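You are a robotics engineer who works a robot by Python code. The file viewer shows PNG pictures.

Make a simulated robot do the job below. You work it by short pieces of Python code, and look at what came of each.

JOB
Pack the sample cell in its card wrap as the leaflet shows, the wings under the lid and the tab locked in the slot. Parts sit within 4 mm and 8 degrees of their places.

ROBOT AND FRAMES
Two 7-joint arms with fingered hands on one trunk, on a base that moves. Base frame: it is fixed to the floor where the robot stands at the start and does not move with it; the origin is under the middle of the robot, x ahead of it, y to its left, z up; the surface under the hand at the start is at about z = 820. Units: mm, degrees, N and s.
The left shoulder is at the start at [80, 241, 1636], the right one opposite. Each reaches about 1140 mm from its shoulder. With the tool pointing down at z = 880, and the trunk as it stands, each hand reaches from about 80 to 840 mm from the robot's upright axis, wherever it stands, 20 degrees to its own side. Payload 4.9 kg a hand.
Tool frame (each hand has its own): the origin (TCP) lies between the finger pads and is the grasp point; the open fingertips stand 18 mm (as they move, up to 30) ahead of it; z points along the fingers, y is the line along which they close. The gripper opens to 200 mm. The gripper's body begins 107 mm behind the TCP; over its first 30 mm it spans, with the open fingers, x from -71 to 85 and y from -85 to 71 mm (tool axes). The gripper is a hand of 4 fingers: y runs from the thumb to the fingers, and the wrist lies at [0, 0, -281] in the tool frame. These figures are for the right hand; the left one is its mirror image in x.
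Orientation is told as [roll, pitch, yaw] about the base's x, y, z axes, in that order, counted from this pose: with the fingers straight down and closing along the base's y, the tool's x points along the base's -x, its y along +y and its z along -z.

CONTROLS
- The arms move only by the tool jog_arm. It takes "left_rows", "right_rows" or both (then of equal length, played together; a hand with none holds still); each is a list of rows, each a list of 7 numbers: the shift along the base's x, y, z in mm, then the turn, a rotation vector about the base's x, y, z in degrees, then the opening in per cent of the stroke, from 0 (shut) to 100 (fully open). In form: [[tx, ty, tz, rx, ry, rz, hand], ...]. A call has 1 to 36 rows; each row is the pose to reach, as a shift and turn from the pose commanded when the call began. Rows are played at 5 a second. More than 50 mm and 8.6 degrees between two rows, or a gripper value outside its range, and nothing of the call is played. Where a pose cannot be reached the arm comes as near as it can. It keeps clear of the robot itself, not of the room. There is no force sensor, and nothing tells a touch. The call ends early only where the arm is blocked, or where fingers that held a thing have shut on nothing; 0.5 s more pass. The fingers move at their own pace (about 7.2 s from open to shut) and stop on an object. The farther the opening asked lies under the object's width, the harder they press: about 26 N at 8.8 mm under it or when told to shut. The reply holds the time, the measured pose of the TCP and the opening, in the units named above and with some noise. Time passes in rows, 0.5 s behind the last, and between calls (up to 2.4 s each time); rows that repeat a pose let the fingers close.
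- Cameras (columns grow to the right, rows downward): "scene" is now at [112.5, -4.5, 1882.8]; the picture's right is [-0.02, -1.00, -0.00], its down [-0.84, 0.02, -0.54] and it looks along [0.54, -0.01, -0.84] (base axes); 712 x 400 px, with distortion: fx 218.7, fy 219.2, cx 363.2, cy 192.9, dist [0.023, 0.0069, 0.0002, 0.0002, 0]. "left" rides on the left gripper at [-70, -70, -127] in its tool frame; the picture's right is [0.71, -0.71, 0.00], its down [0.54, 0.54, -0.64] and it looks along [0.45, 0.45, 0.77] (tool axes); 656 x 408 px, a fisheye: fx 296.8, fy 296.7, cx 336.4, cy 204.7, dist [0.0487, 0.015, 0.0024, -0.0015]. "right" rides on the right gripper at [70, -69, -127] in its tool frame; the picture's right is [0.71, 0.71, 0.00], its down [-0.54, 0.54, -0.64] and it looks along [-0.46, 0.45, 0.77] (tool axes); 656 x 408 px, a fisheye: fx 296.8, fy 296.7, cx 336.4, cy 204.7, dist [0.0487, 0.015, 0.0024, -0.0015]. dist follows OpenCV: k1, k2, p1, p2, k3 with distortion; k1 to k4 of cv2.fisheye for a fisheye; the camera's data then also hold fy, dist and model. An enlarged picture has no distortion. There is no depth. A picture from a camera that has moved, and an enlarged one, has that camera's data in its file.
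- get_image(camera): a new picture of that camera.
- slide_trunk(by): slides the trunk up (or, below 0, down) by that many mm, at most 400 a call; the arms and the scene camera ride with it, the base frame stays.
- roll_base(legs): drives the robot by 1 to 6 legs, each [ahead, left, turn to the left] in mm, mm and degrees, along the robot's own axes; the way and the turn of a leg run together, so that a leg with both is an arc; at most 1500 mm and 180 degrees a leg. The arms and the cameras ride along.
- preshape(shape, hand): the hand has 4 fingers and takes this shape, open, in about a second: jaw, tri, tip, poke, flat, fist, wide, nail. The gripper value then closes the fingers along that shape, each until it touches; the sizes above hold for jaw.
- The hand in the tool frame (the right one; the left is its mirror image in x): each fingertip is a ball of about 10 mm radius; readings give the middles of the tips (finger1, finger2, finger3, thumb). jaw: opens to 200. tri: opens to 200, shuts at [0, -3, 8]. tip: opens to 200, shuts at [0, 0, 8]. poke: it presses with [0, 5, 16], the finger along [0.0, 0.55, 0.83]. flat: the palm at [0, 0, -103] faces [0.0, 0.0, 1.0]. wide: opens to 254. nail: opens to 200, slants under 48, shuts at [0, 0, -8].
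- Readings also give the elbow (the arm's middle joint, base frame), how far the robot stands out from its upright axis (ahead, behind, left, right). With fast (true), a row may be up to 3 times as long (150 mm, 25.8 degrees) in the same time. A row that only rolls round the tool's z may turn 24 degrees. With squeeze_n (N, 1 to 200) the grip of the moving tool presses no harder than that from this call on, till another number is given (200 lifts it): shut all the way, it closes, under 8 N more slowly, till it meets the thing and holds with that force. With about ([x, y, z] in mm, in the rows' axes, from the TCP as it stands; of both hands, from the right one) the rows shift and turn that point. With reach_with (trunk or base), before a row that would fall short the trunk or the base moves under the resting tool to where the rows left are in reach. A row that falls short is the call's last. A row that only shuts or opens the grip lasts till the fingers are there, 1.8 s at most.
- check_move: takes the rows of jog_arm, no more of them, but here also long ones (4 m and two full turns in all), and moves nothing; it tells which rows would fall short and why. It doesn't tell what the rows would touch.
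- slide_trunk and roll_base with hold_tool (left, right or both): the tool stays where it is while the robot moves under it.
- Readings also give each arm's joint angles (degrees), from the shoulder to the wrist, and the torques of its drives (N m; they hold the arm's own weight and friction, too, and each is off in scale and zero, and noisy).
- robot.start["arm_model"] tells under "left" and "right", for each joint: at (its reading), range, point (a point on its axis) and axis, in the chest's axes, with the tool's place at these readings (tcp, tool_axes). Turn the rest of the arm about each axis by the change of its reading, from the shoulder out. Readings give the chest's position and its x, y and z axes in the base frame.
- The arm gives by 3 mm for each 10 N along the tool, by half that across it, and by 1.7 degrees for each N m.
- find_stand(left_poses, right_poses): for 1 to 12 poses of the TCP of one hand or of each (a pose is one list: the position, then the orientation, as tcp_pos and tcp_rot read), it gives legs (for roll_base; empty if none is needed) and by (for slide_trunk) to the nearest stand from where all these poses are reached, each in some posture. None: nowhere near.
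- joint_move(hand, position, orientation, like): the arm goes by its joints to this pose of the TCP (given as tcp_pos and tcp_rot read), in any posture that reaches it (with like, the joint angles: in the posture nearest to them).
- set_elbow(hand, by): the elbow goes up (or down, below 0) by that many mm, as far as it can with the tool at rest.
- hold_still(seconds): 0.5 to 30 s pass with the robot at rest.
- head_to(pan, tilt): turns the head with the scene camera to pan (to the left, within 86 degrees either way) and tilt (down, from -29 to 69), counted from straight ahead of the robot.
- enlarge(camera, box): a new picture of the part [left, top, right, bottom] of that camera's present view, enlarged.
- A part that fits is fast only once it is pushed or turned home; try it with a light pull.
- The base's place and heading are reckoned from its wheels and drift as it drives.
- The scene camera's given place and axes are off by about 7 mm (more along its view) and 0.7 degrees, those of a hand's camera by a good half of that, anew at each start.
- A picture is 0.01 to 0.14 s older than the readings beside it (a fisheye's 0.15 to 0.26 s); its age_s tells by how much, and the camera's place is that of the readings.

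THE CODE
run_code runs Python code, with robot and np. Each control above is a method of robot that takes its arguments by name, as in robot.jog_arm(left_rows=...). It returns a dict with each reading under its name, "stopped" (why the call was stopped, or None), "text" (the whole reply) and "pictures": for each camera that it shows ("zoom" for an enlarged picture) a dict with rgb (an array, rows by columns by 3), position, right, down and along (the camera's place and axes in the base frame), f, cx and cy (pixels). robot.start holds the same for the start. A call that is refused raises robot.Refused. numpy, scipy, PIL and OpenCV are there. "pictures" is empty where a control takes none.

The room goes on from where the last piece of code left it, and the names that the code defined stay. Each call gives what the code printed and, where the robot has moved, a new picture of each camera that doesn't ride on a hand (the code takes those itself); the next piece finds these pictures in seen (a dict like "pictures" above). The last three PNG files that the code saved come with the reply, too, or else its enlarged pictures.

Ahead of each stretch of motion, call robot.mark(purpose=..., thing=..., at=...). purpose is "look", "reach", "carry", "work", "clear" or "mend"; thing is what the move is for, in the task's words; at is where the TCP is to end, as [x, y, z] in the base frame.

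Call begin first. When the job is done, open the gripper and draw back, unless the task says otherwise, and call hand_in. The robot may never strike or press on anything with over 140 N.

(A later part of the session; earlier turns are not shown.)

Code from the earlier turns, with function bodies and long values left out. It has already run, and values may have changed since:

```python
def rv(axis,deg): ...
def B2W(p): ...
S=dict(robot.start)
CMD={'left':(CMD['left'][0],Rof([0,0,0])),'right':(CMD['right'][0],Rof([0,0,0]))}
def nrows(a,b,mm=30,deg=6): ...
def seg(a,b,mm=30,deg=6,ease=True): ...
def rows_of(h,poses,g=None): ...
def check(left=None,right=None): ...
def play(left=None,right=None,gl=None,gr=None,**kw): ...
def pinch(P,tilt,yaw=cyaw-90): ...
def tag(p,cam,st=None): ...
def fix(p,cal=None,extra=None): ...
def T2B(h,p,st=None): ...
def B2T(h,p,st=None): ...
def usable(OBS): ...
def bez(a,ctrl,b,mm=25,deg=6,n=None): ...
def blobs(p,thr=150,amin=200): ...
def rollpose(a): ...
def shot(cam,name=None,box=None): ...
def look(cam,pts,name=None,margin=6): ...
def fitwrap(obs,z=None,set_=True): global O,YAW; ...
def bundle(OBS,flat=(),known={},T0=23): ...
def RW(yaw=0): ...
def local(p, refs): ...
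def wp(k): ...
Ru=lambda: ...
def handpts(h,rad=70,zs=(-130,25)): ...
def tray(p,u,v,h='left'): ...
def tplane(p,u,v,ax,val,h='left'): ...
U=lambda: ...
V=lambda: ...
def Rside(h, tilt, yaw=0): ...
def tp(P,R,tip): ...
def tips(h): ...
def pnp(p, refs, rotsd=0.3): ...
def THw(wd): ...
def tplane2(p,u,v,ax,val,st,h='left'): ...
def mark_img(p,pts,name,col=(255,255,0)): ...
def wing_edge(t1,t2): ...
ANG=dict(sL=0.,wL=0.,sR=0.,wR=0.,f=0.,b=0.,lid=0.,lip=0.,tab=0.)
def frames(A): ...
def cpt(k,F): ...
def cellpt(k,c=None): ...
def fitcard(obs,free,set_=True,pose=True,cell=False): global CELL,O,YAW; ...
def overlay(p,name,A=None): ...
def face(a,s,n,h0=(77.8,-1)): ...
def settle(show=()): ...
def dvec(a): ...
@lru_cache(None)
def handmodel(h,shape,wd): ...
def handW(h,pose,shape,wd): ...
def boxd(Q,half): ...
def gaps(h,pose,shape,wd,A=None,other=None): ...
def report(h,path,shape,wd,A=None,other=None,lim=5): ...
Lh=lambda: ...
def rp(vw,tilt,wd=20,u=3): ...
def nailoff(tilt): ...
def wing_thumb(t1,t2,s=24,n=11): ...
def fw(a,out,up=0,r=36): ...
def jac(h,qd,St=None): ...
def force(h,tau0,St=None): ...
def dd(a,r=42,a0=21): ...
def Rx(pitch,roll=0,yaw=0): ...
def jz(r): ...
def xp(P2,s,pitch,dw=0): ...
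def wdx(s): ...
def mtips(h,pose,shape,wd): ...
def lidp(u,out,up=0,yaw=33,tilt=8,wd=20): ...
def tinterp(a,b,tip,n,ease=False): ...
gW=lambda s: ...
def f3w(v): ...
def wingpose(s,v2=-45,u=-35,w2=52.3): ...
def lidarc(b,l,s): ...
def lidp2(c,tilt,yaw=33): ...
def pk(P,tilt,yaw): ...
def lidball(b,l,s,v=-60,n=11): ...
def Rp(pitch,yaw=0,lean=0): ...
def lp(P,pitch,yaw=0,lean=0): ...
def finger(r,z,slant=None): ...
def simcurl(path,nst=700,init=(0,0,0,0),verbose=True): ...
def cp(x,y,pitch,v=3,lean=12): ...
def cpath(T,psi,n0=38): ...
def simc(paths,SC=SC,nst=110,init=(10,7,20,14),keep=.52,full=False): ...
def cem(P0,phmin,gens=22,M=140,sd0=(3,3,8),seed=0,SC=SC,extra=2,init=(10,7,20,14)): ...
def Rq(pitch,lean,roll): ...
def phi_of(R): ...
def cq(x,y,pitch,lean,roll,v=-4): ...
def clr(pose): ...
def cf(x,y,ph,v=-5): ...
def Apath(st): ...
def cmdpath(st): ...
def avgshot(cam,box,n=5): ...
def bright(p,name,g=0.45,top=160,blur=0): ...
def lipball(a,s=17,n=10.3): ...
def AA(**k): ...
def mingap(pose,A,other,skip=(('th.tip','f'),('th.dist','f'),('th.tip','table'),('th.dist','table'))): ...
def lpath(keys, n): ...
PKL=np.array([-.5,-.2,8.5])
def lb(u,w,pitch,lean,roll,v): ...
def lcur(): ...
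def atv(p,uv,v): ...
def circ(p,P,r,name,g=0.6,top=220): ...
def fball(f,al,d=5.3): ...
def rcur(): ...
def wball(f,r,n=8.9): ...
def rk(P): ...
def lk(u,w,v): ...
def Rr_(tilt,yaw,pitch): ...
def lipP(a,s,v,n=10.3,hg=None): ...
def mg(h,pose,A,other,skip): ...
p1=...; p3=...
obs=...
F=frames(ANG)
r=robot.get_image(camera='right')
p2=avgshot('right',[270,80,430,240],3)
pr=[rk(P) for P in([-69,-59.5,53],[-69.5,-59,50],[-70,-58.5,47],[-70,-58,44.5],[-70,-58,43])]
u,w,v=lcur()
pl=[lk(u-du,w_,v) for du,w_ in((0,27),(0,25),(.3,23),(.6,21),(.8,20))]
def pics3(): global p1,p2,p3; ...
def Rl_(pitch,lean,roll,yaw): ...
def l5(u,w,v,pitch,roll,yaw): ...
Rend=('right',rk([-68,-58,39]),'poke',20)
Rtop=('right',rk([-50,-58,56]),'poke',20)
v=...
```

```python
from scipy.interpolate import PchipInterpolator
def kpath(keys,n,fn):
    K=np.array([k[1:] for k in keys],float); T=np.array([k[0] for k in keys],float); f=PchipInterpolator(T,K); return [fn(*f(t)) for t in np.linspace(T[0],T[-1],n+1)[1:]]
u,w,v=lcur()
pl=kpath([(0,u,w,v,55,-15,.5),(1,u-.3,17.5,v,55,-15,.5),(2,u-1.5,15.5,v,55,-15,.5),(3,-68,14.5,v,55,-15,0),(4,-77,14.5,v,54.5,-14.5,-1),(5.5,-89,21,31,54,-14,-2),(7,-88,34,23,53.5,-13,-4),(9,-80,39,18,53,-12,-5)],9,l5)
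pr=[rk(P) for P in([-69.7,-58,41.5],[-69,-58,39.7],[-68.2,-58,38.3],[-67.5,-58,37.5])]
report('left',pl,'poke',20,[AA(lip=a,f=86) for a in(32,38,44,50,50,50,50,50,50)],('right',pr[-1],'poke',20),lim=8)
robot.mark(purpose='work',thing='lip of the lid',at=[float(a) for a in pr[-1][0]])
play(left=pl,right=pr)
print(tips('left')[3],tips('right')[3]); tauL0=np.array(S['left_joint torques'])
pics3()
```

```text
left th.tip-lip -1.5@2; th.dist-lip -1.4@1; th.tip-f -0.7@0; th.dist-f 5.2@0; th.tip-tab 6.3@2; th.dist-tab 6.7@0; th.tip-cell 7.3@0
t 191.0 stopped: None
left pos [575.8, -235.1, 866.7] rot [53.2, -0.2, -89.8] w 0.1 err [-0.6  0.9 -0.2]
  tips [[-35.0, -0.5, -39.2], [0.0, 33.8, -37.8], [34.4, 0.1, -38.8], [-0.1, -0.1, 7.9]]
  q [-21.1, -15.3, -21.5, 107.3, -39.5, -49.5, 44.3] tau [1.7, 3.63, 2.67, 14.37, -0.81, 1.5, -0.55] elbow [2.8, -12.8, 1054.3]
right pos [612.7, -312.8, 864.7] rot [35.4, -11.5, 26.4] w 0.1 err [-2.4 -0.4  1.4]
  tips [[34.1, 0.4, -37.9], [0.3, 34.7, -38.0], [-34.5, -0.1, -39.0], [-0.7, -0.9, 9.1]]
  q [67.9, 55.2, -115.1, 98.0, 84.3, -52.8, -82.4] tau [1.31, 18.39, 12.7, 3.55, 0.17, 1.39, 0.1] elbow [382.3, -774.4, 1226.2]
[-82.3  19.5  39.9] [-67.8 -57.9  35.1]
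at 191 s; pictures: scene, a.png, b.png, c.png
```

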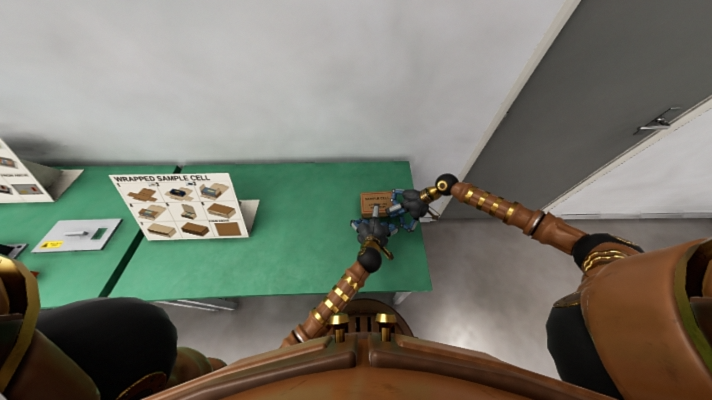

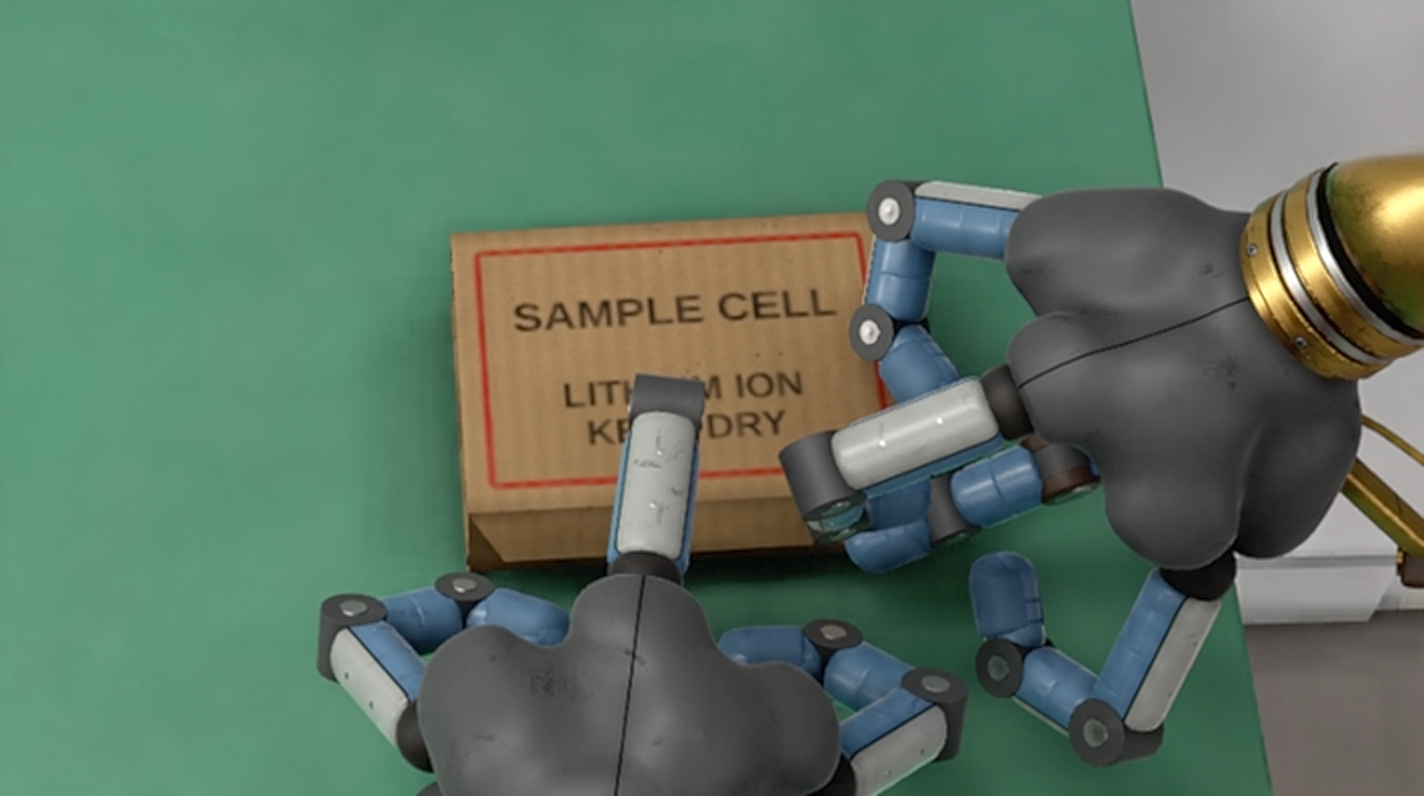

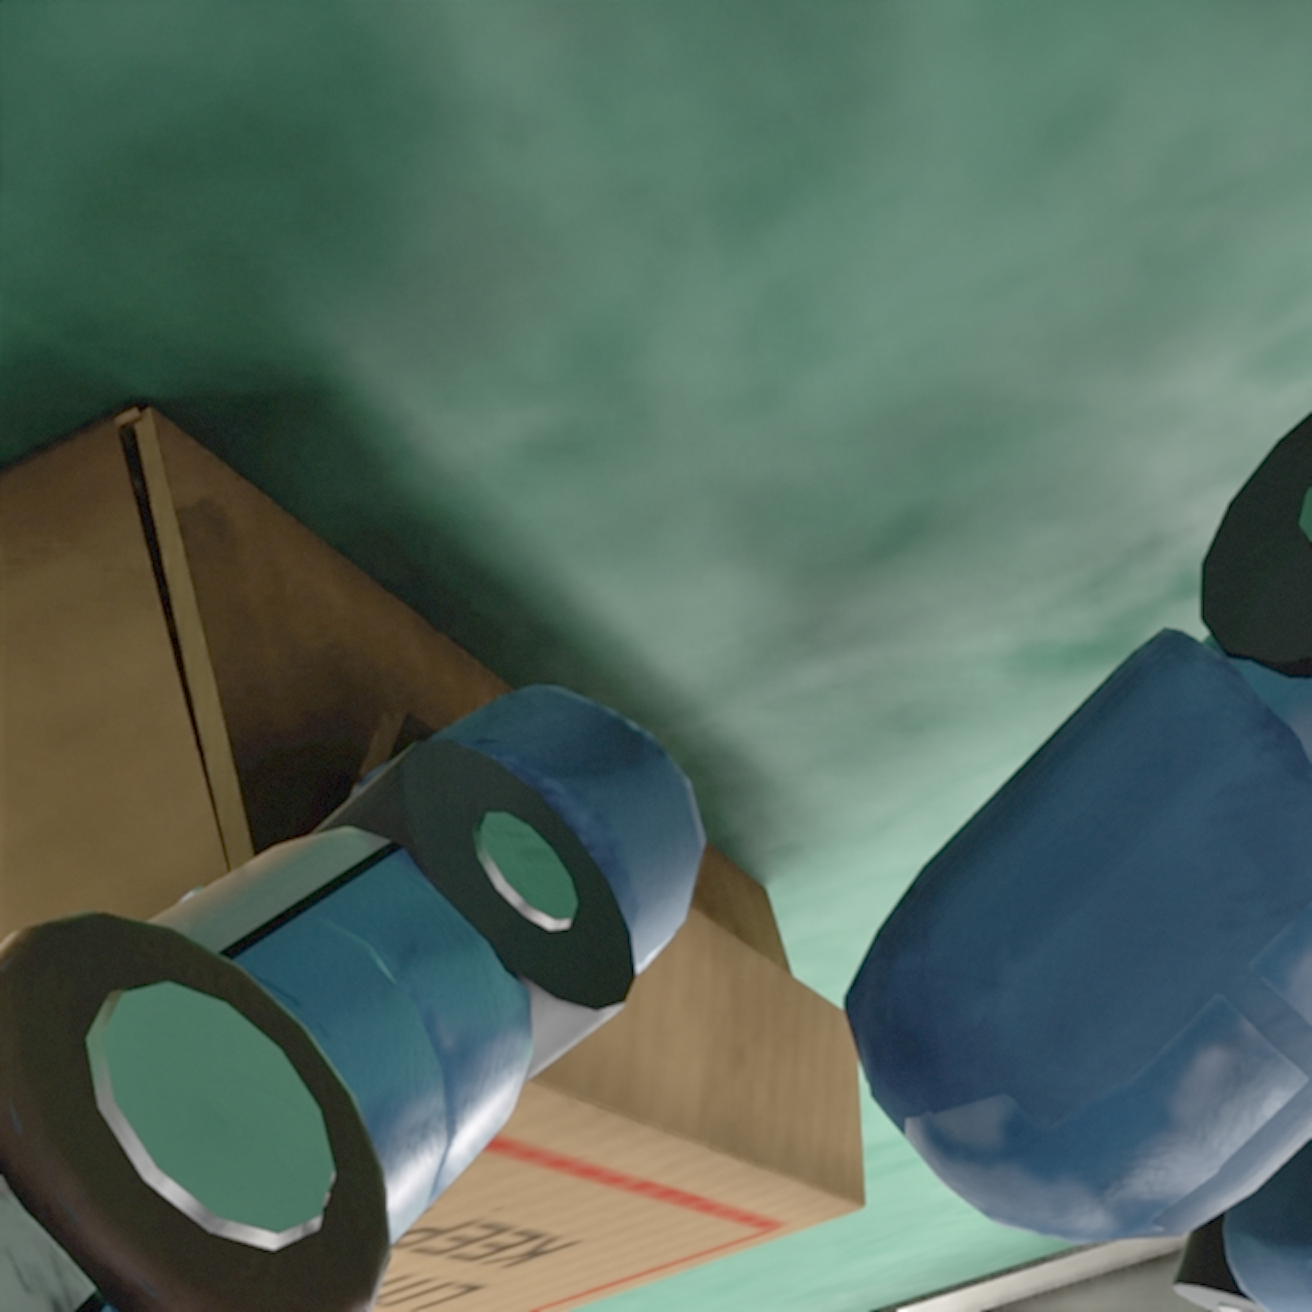

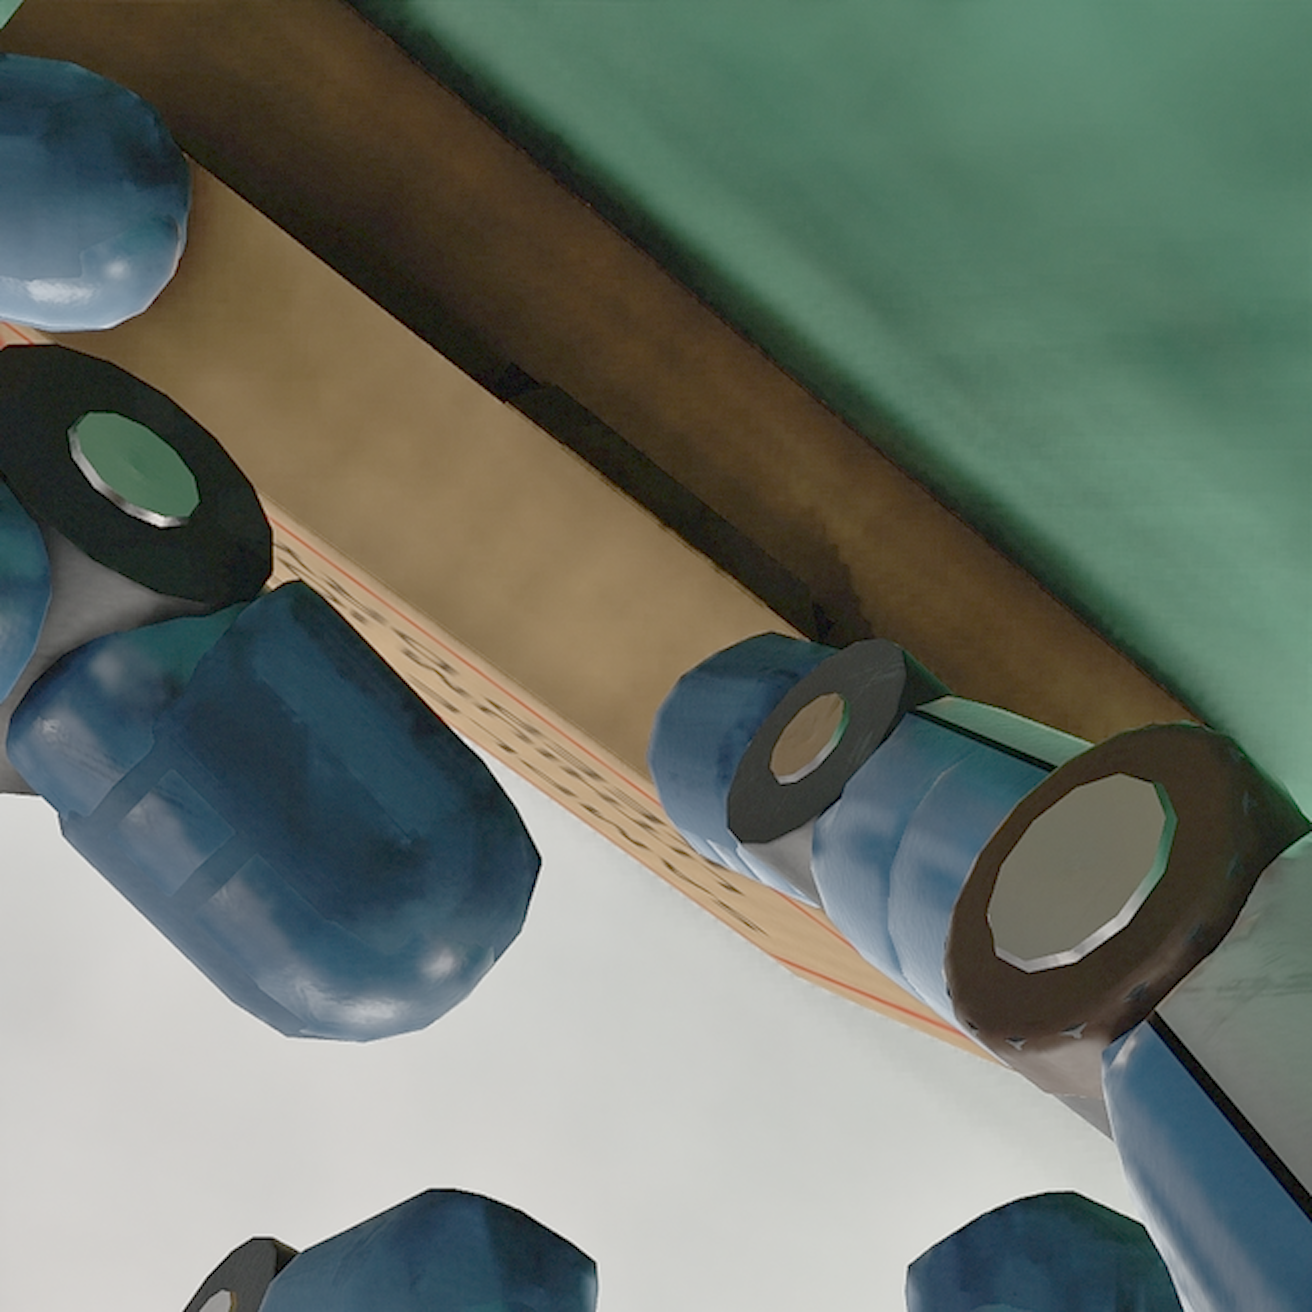

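```python
p4=avgshot('left',[285,115,355,180],10); bright(p4,'c.png',g=.6,top=60,blur=.8)
obs=[('lidL-',p1,(470,511)),('lipL-',p1,(502,561)),('backL-',p1,(451,235)),('bFL-',p1,(470,572)),
('lidL-',p2,(863,1205)),('lipL-',p2,(853,1016)),('lipR.',p2,(398,713)),('bFR.',p2,(138,414)),('bFL-',p2,(766,887)),
('slot2-',p3,(514,361)),('tabR-',p3,(553,384)),('tabL-',p3,(807,586)),('tabR0-',p3,(506,402)),('slot3-',p3,(837,619))]
fitcard(obs,['f','b','lid','lip','tab'],set_=False)
```

```text
pose d [ 1.  -0.  -0.1] cell [ 3.6  0.2 -0.3] {'f': (78.0, 2.9), 'b': (83.7, 0.5), 'lid': (96.8, 0.6), 'lip': (68.7, 1.1), 'tab': (76.3, 2.9)} cam shifts {('scene', 191.0): array([-0.1, -0.6, -0.1]), ('right', 191.0): array([ 0.5,  3.3, -0.4]), ('left', 191.0): array([ 0.5,  0.6, -1. ])} worst lidL- 2.9
at 191 s; pictures: c.png
```

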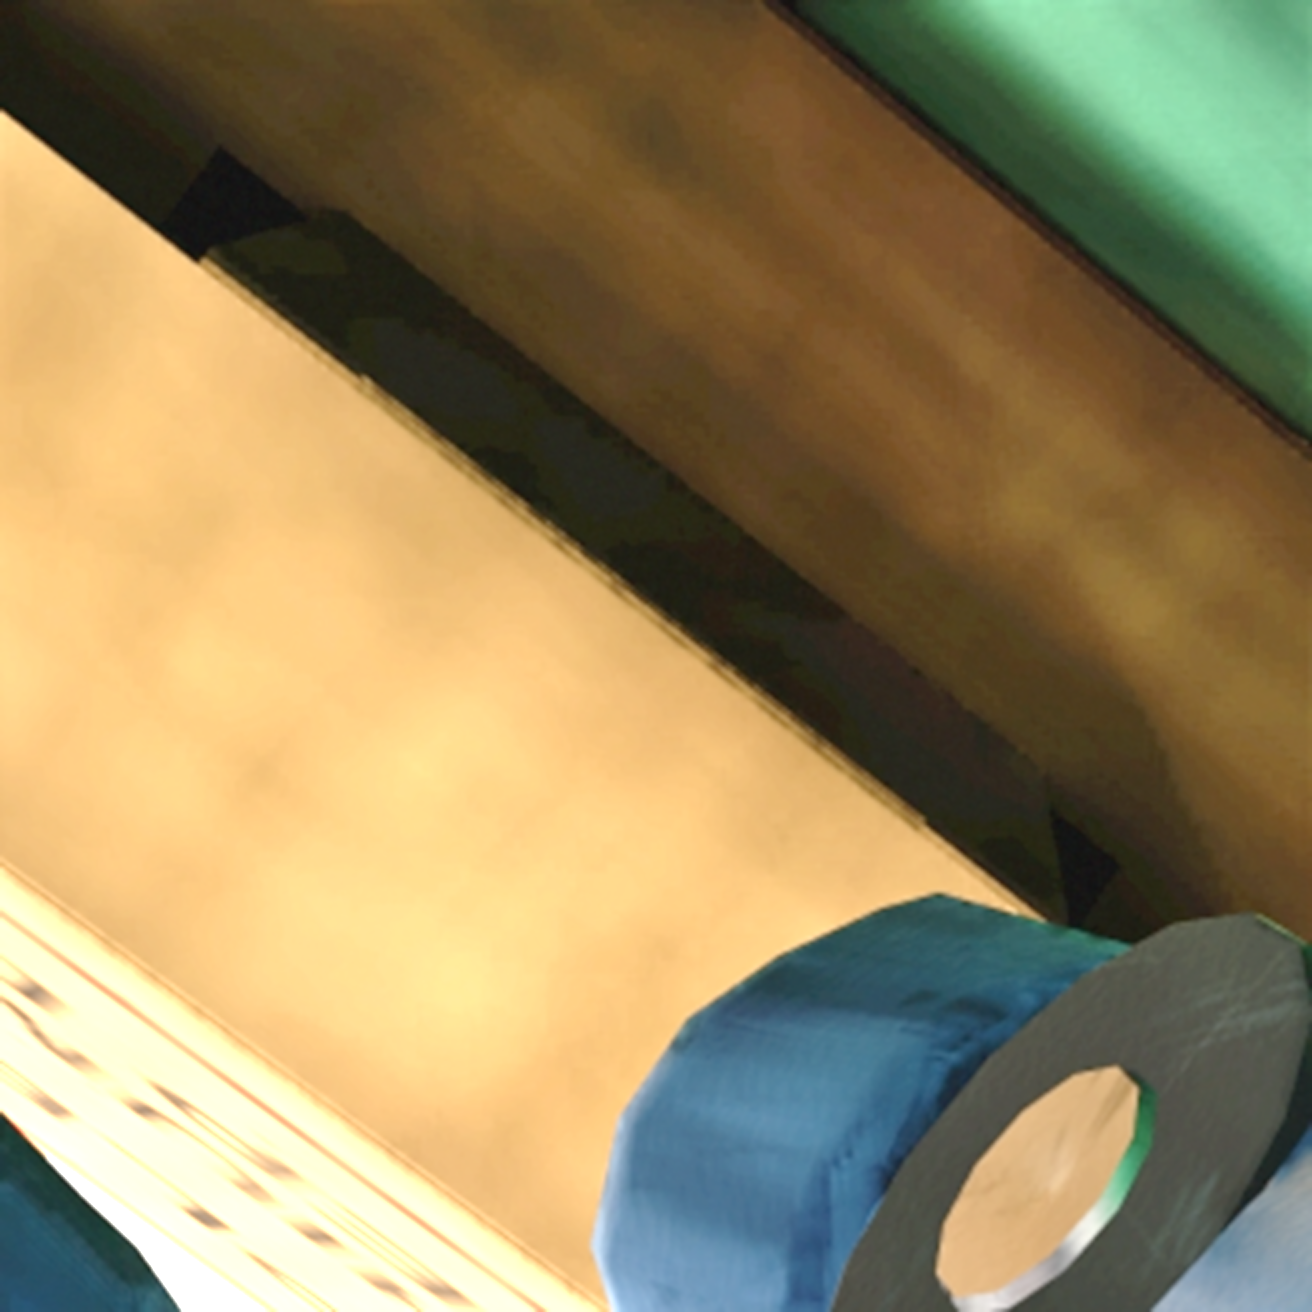

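```python
ANG['f']=90
fitcard(obs,['b','lid','lip','tab'],set_=True)
F=frames(ANG)
for k in('fL.','lidL.','lipL.','tabL.','tabL-','slot3-','slot4-'): print(k,cpt(k,F))
RL=CMD['left'][1]; P0=rcur(); print(P0,lcur())
pr=[rk(P0+[0,0,dw]) for dw in(.7,1.4,1.8)]
pl=[lk(u,w,18) for u,w in((-76,37.5),(-71,35.5),(-68.5,34.5))]
robot.mark(purpose='work',thing='tab into the slot',at=[float(a) for a in pl[-1][0]])
play(left=pl,right=pr)
print(tips('left')[3],tips('right')[3])
p2=avgshot('right',[270,110,400,240],3); bright(p2,'b.png',g=.5,top=220)
p4=avgshot('left',[270,110,360,195],10); bright(p4,'c.png',g=.6,top=80,blur=.8)
```

```text
pose d [ 0.6  0.1 -0.1] cell [ 3.6  0.2 -0.3] {'b': (83.5, 0.5), 'lid': (96.7, 0.6), 'lip': (68.8, 1.1), 'tab': (80.7, 2.6)} cam shifts {('scene', 191.0): array([-0. , -0.6, -0.1]), ('right', 191.0): array([ 1. ,  3.8, -0.9]), ('left', 191.0): array([-0.7,  0.6, -1.9])} worst lidL- 3.2
fL. [-53.2  77.1  41.6]
lidL. [-53.   77.5  43.6]
lipL. [-61.2  65.6  22.3]
tabL. [-53.2  17.2  17.6]
tabL- [-53.7  17.2  16.8]
slot3- [-54.2  21.7  18. ]
slot4- [-54.2  21.7  24. ]
[-68.1 -58.2  37.5] (np.float64(-80.66937308610106), np.float64(39.00000000000004), np.float64(17.780152865505777))
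t 192.1 stopped: None
left pos [589.6, -232.5, 863.2] rot [53.3, -0.2, -89.8] w 0.1 err [1.3 0.7 0.8]
  tips [[-35.0, -0.5, -39.2], [0.0, 33.8, -37.8], [34.4, 0.1, -38.8], [-0.1, -0.1, 7.9]]
  q [-20.8, -14.1, -21.0, 106.0, -38.6, -48.9, 43.8] tau [2.88, 5.08, 4.2, 13.92, -0.99, 1.64, -0.55] elbow [8.7, -12.7, 1052.5]
right pos [612.6, -312.1, 865.0] rot [35.4, -11.4, 26.4] w 0.1 err [-2.5  0.3 -0.1]
  tips [[34.1, 0.4, -37.9], [0.3, 34.7, -38.0], [-34.5, -0.1, -39.0], [0.0, -2.6, 9.0]]
  q [67.9, 55.3, -115.1, 98.2, 84.1, -52.8, -82.2] tau [0.65, 16.81, 11.46, 5.65, 0.5, 1.46, 0.17] elbow [382.3, -774.4, 1226.2]
[-68.9  18.9  36.4] [-68.4 -58.9  34.3]
at 192 s; pictures: scene, b.png, c.png
```

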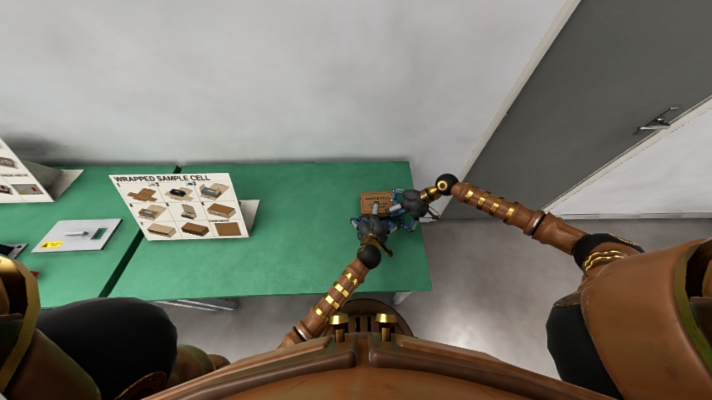

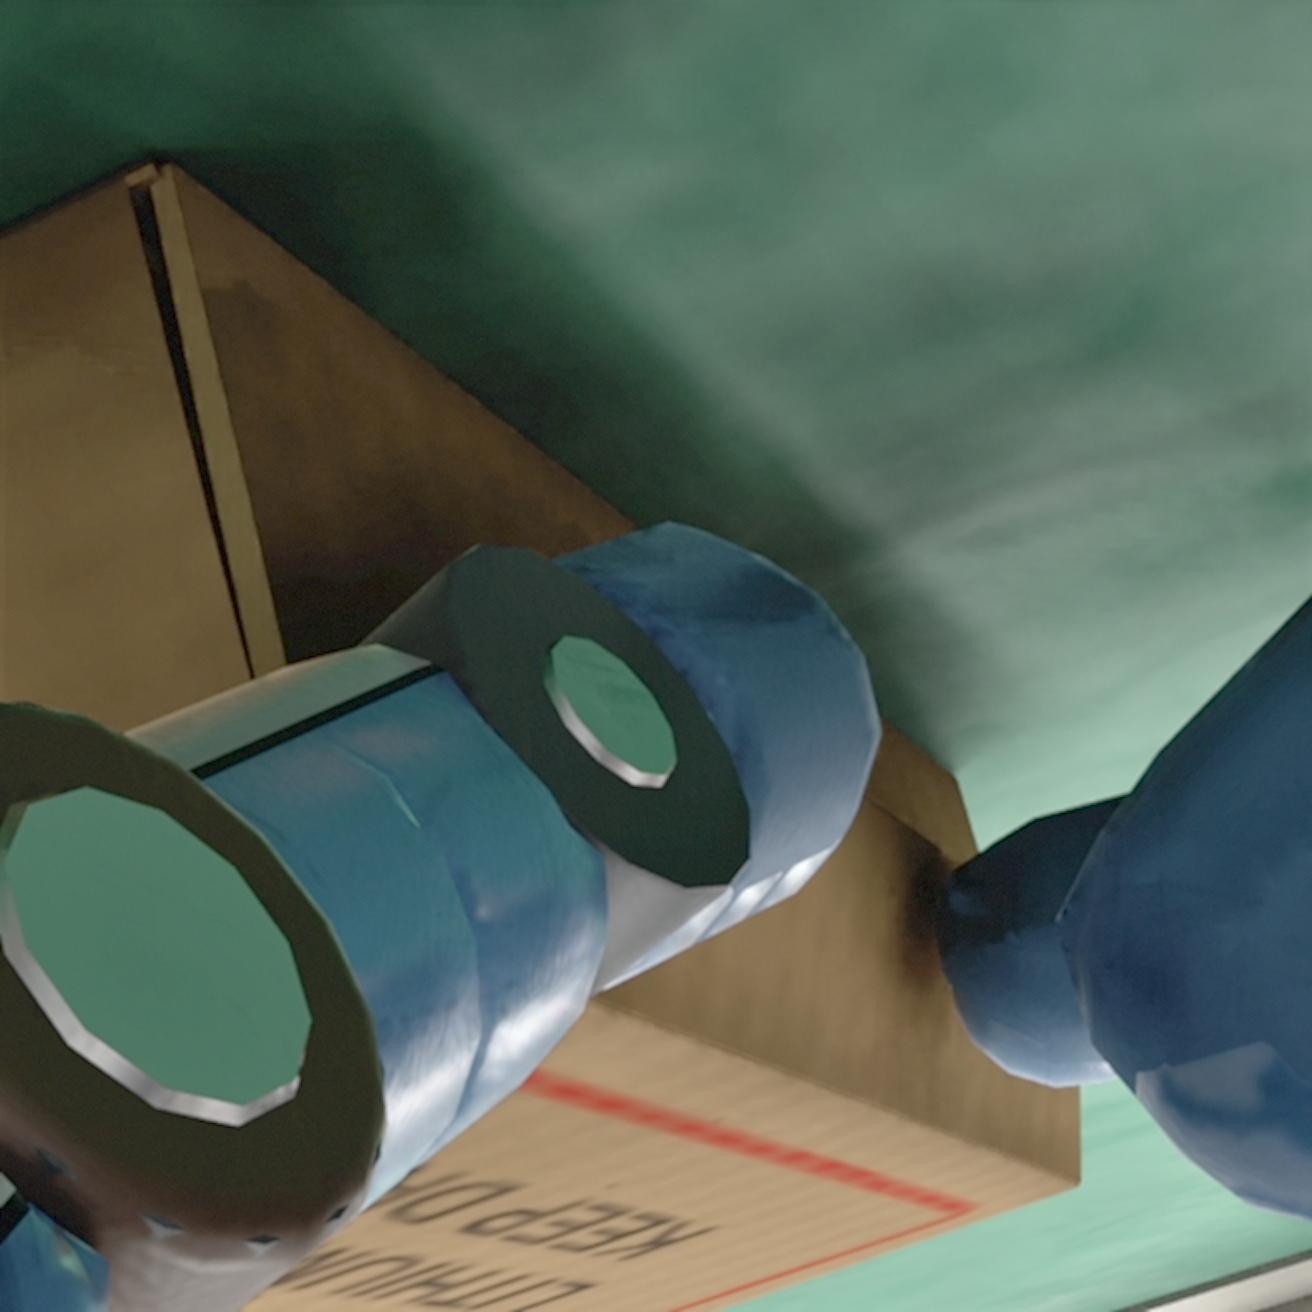

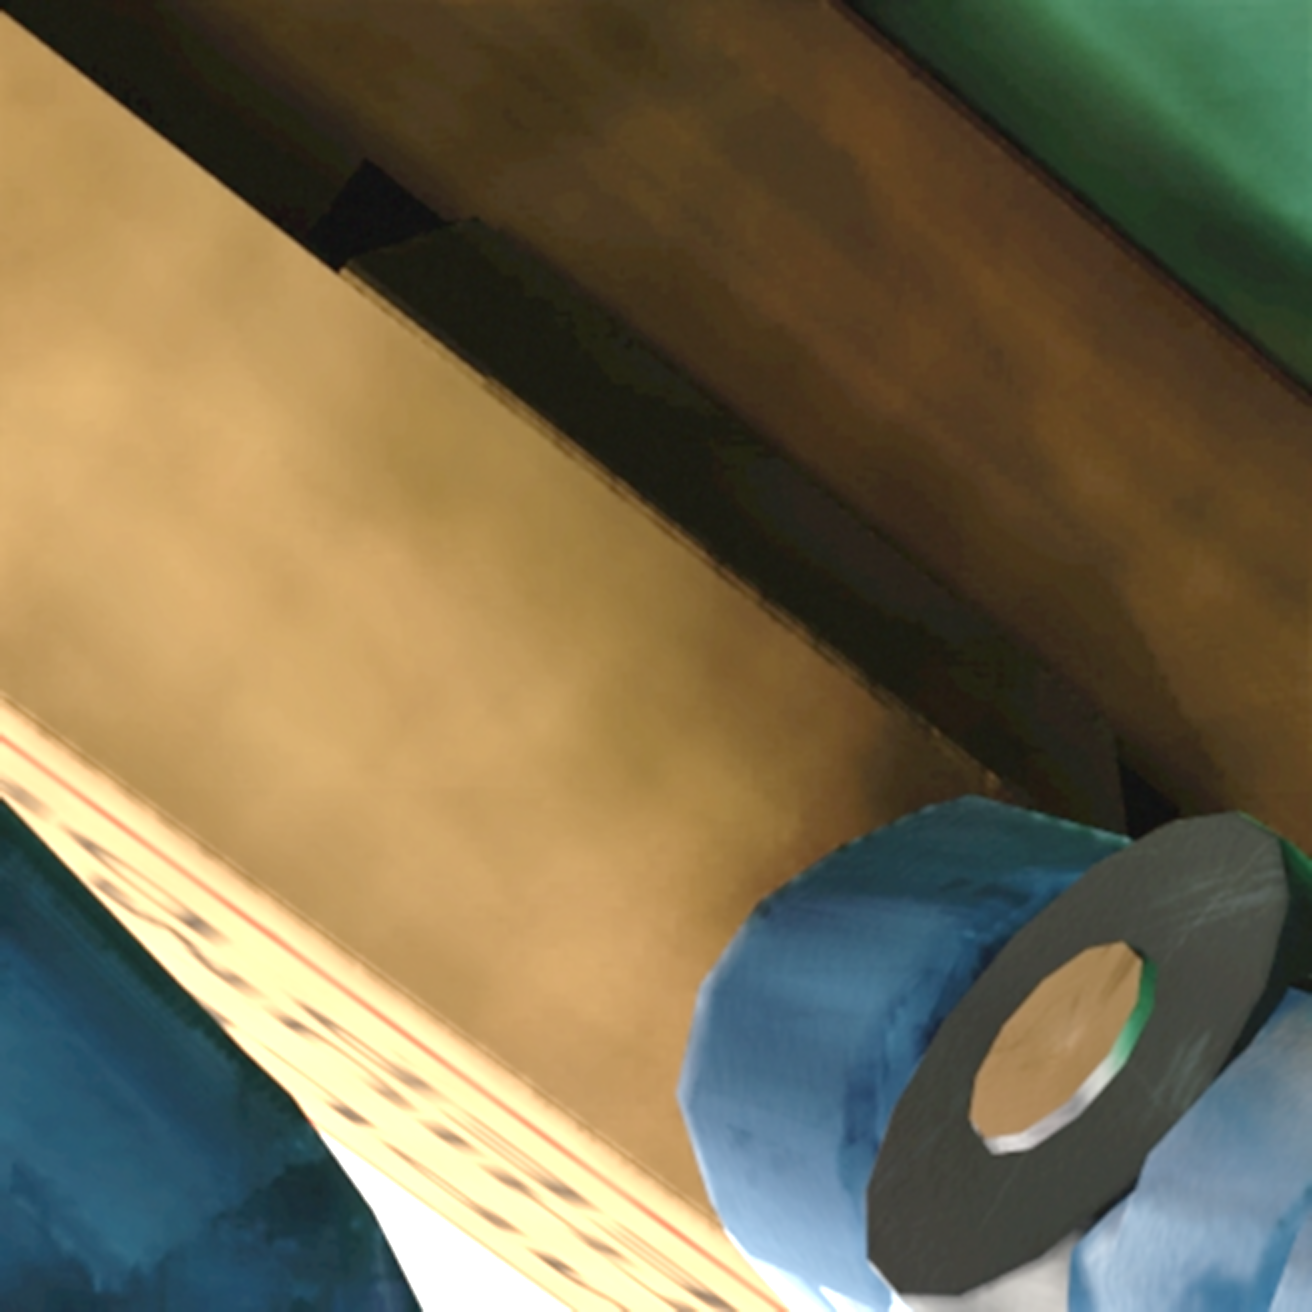

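```python
P0=rcur()
pr=[rk(P0+[0,0,dw]) for dw in(0,0.3,1.3,2.3,3)]
pl=[lk(u,w,18) for u,w in((-67,31.5),(-65,31),(-64.5,32.3),(-64.2,33.6),(-64,34.5))]
robot.mark(purpose='work',thing='tab into the slot',at=[float(a) for a in pl[-1][0]])
play(left=pl,right=pr)
print(tips('left')[3],tips('right')[3])
p2=avgshot('right',[270,110,400,240],3); bright(p2,'b.png',g=.5,top=220)
p4=avgshot('left',[270,110,360,195],10); bright(p4,'c.png',g=.6,top=80,blur=.8)
```

```text
t 193.6 stopped: None
left pos [592.7, -232.1, 862.4] rot [53.4, -0.2, -89.8] w 0.1 err [0.  0.1 0. ]
  tips [[-35.0, -0.5, -39.2], [0.0, 33.8, -37.8], [34.4, 0.1, -38.8], [0.3, -1.1, 8.1]]
  q [-20.7, -13.8, -20.8, 105.9, -38.1, -49.0, 43.3] tau [3.67, 6.84, 3.87, 14.72, -1.33, 1.85, -0.44] elbow [11.7, -12.8, 1051.6]
right pos [614.0, -312.5, 869.9] rot [35.4, -11.6, 26.3] w 0.1 err [-1.1 -0.1  1.8]
  tips [[34.1, 0.4, -37.9], [0.3, 34.7, -38.0], [-34.5, -0.1, -39.0], [0.0, 0.3, 9.1]]
  q [68.0, 55.6, -114.9, 98.7, 84.0, -52.9, -81.8] tau [0.93, 16.71, 10.49, 5.75, 1.05, 0.88, 0.05] elbow [385.1, -772.3, 1231.3]
[-66.1  19.1  34.7] [-68.  -57.3  40.8]
at 194 s; pictures: scene, b.png, c.png
```

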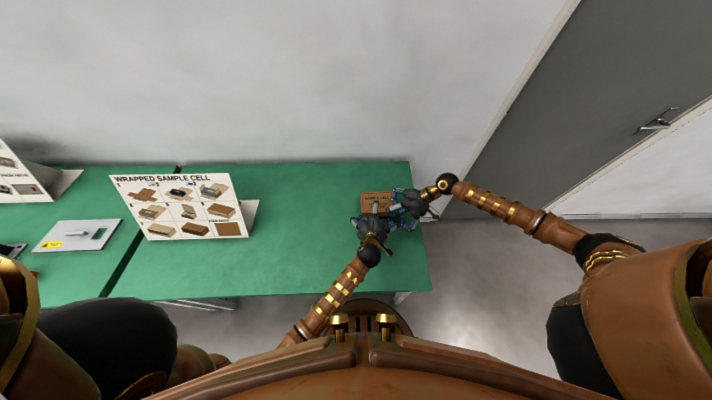

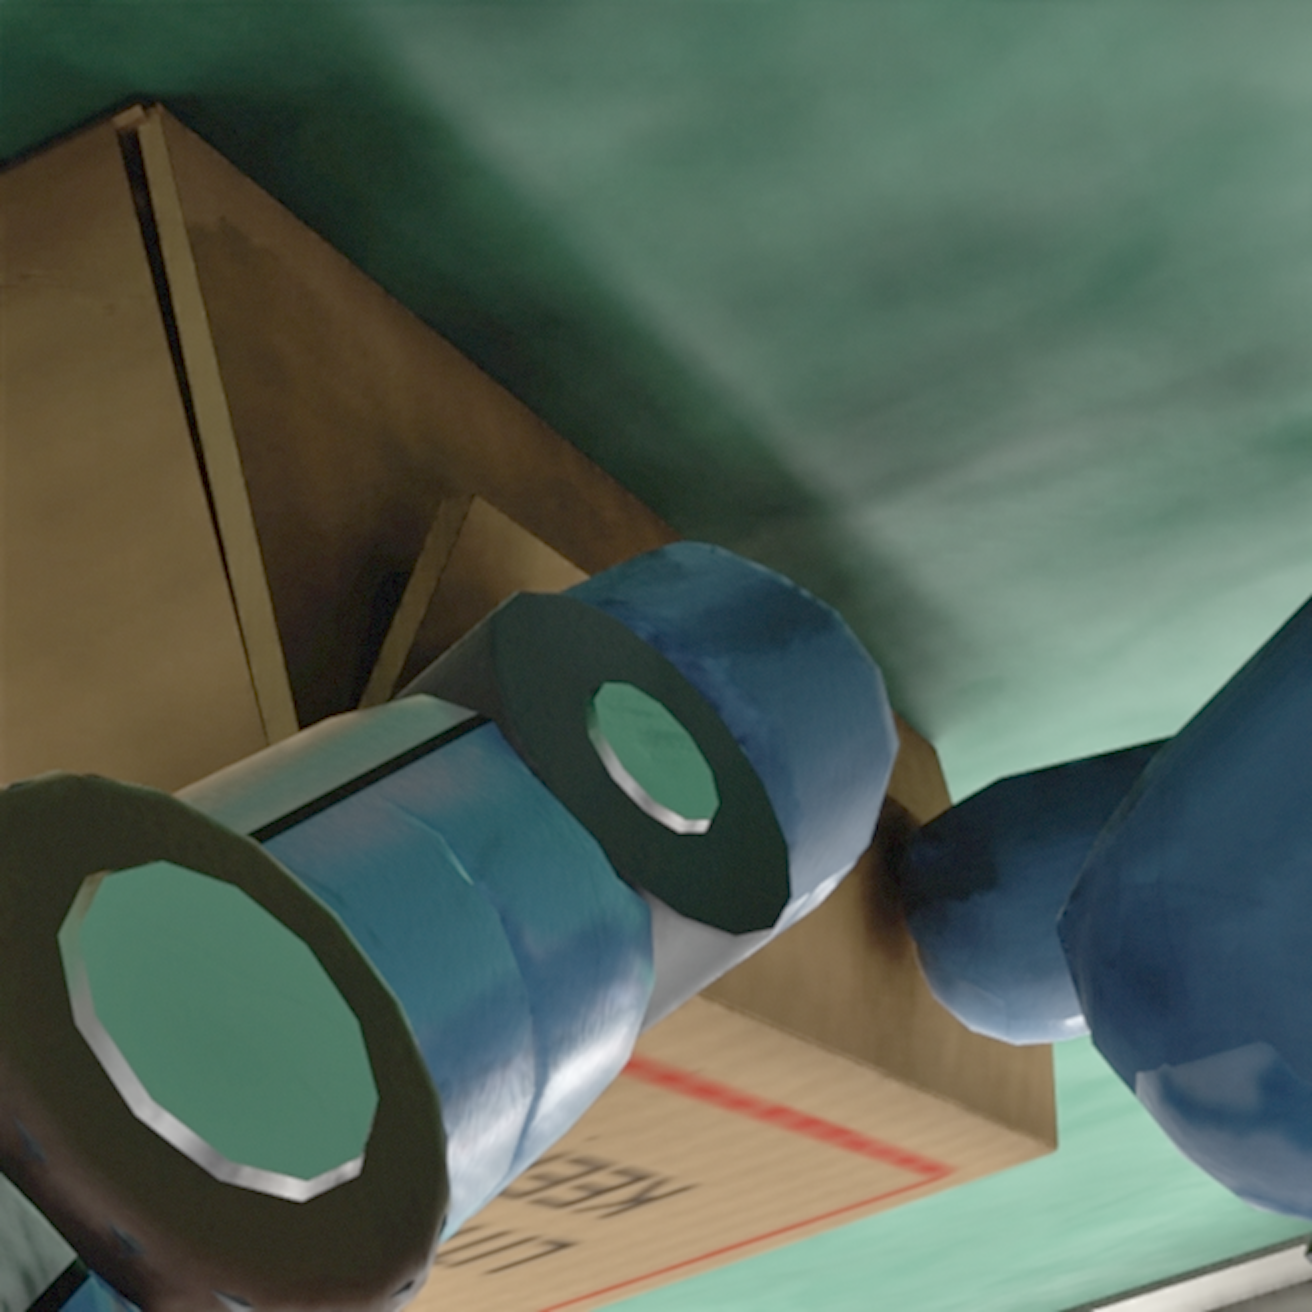

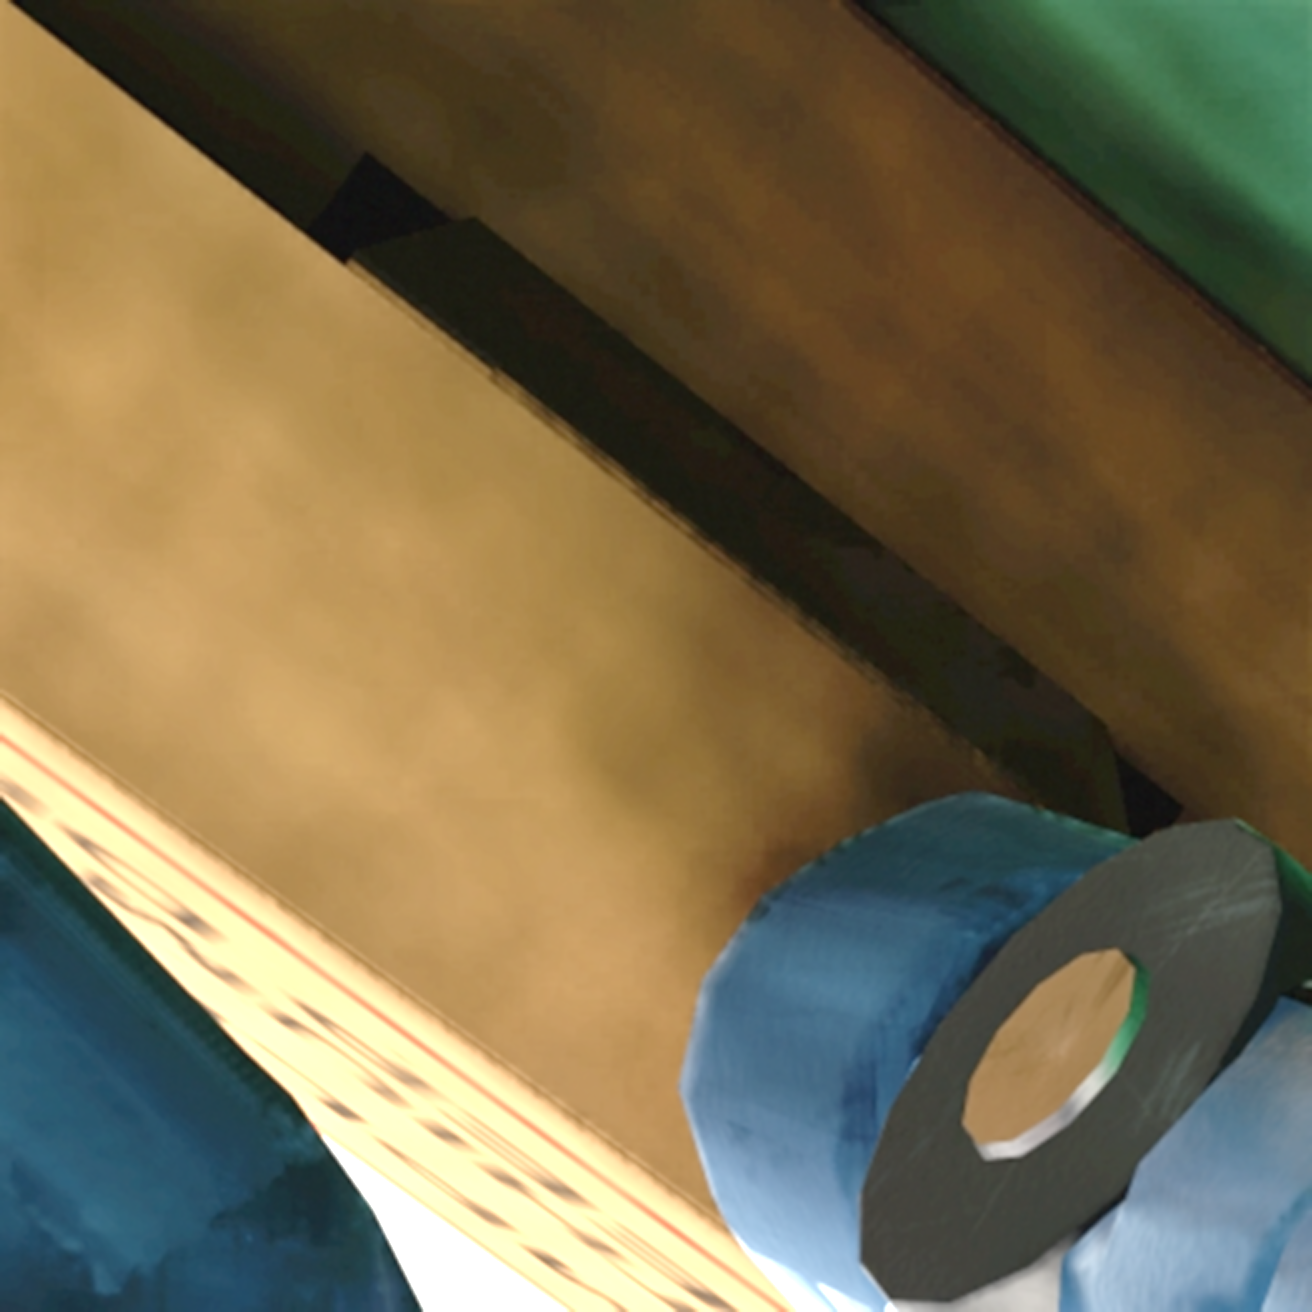

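```python
print(rcur())
pr=[rk(P) for P in([-69,-58,48],[-67,-57.5,55],[-61,-57,60],[-52,-56.5,61],[-45,-56,60])]
pl=[lk(u,w,18) for u,w in((-63.8,35.3),(-63.6,36),(-63.3,36.6),(-63,37),(-63,37))]
report('right',pr,'poke',20,None,[('left',p,'poke',20) for p in pl],lim=4)
robot.mark(purpose='work',thing='tab into the slot',at=[float(a) for a in pl[-1][0]])
play(left=pl,right=pr)
print(tips('left')[3],tips('right')[3],force('left',tauL0))
p2=avgshot('right',[280,80,420,220],3); bright(p2,'b.png',g=.5,top=220)
p4=avgshot('left',[270,110,360,195],10); bright(p4,'c.png',g=.6,top=80,blur=.8)
```

```text
[-68.1 -58.2  42.3]
right f1.dist-otherhand 16.0@1; f1.mid-otherhand 16.8@1
t 195.1 stopped: None
left pos [592.2, -232.4, 864.7] rot [53.3, -0.2, -89.8] w 0.1 err [-1.4 -0.4 -0.2]
  tips [[-35.0, -0.5, -39.2], [0.0, 33.8, -37.8], [34.4, 0.1, -38.8], [-0.2, -0.7, 8.7]]
  q [-20.7, -13.8, -20.8, 106.1, -38.0, -49.2, 43.1] tau [3.42, 6.81, 3.62, 14.59, -1.4, 2.16, -0.55] elbow [11.7, -12.8, 1051.6]
right pos [636.6, -306.7, 888.0] rot [35.4, -11.5, 26.4] w 0.1 err [-0.6 -1.3  2.2]
  tips [[34.1, 0.4, -37.9], [0.3, 34.7, -38.0], [-34.5, -0.1, -39.0], [0.0, 0.3, 9.1]]
  q [65.4, 56.2, -111.6, 97.3, 85.6, -54.6, -81.5] tau [0.62, 17.9, 10.79, 5.5, 0.87, 0.86, 0.22] elbow [397.0, -762.9, 1233.8]
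[-66.1  18.3  36.9] [-44.7 -56.4  58.9] (array([ 6.2, -1.5, -1.2]), array([ 0.4, -0.1, -0.5, -0.2, -0.2,  0. ,  0. ]))
at 195 s; pictures: scene, b.png, c.png
```

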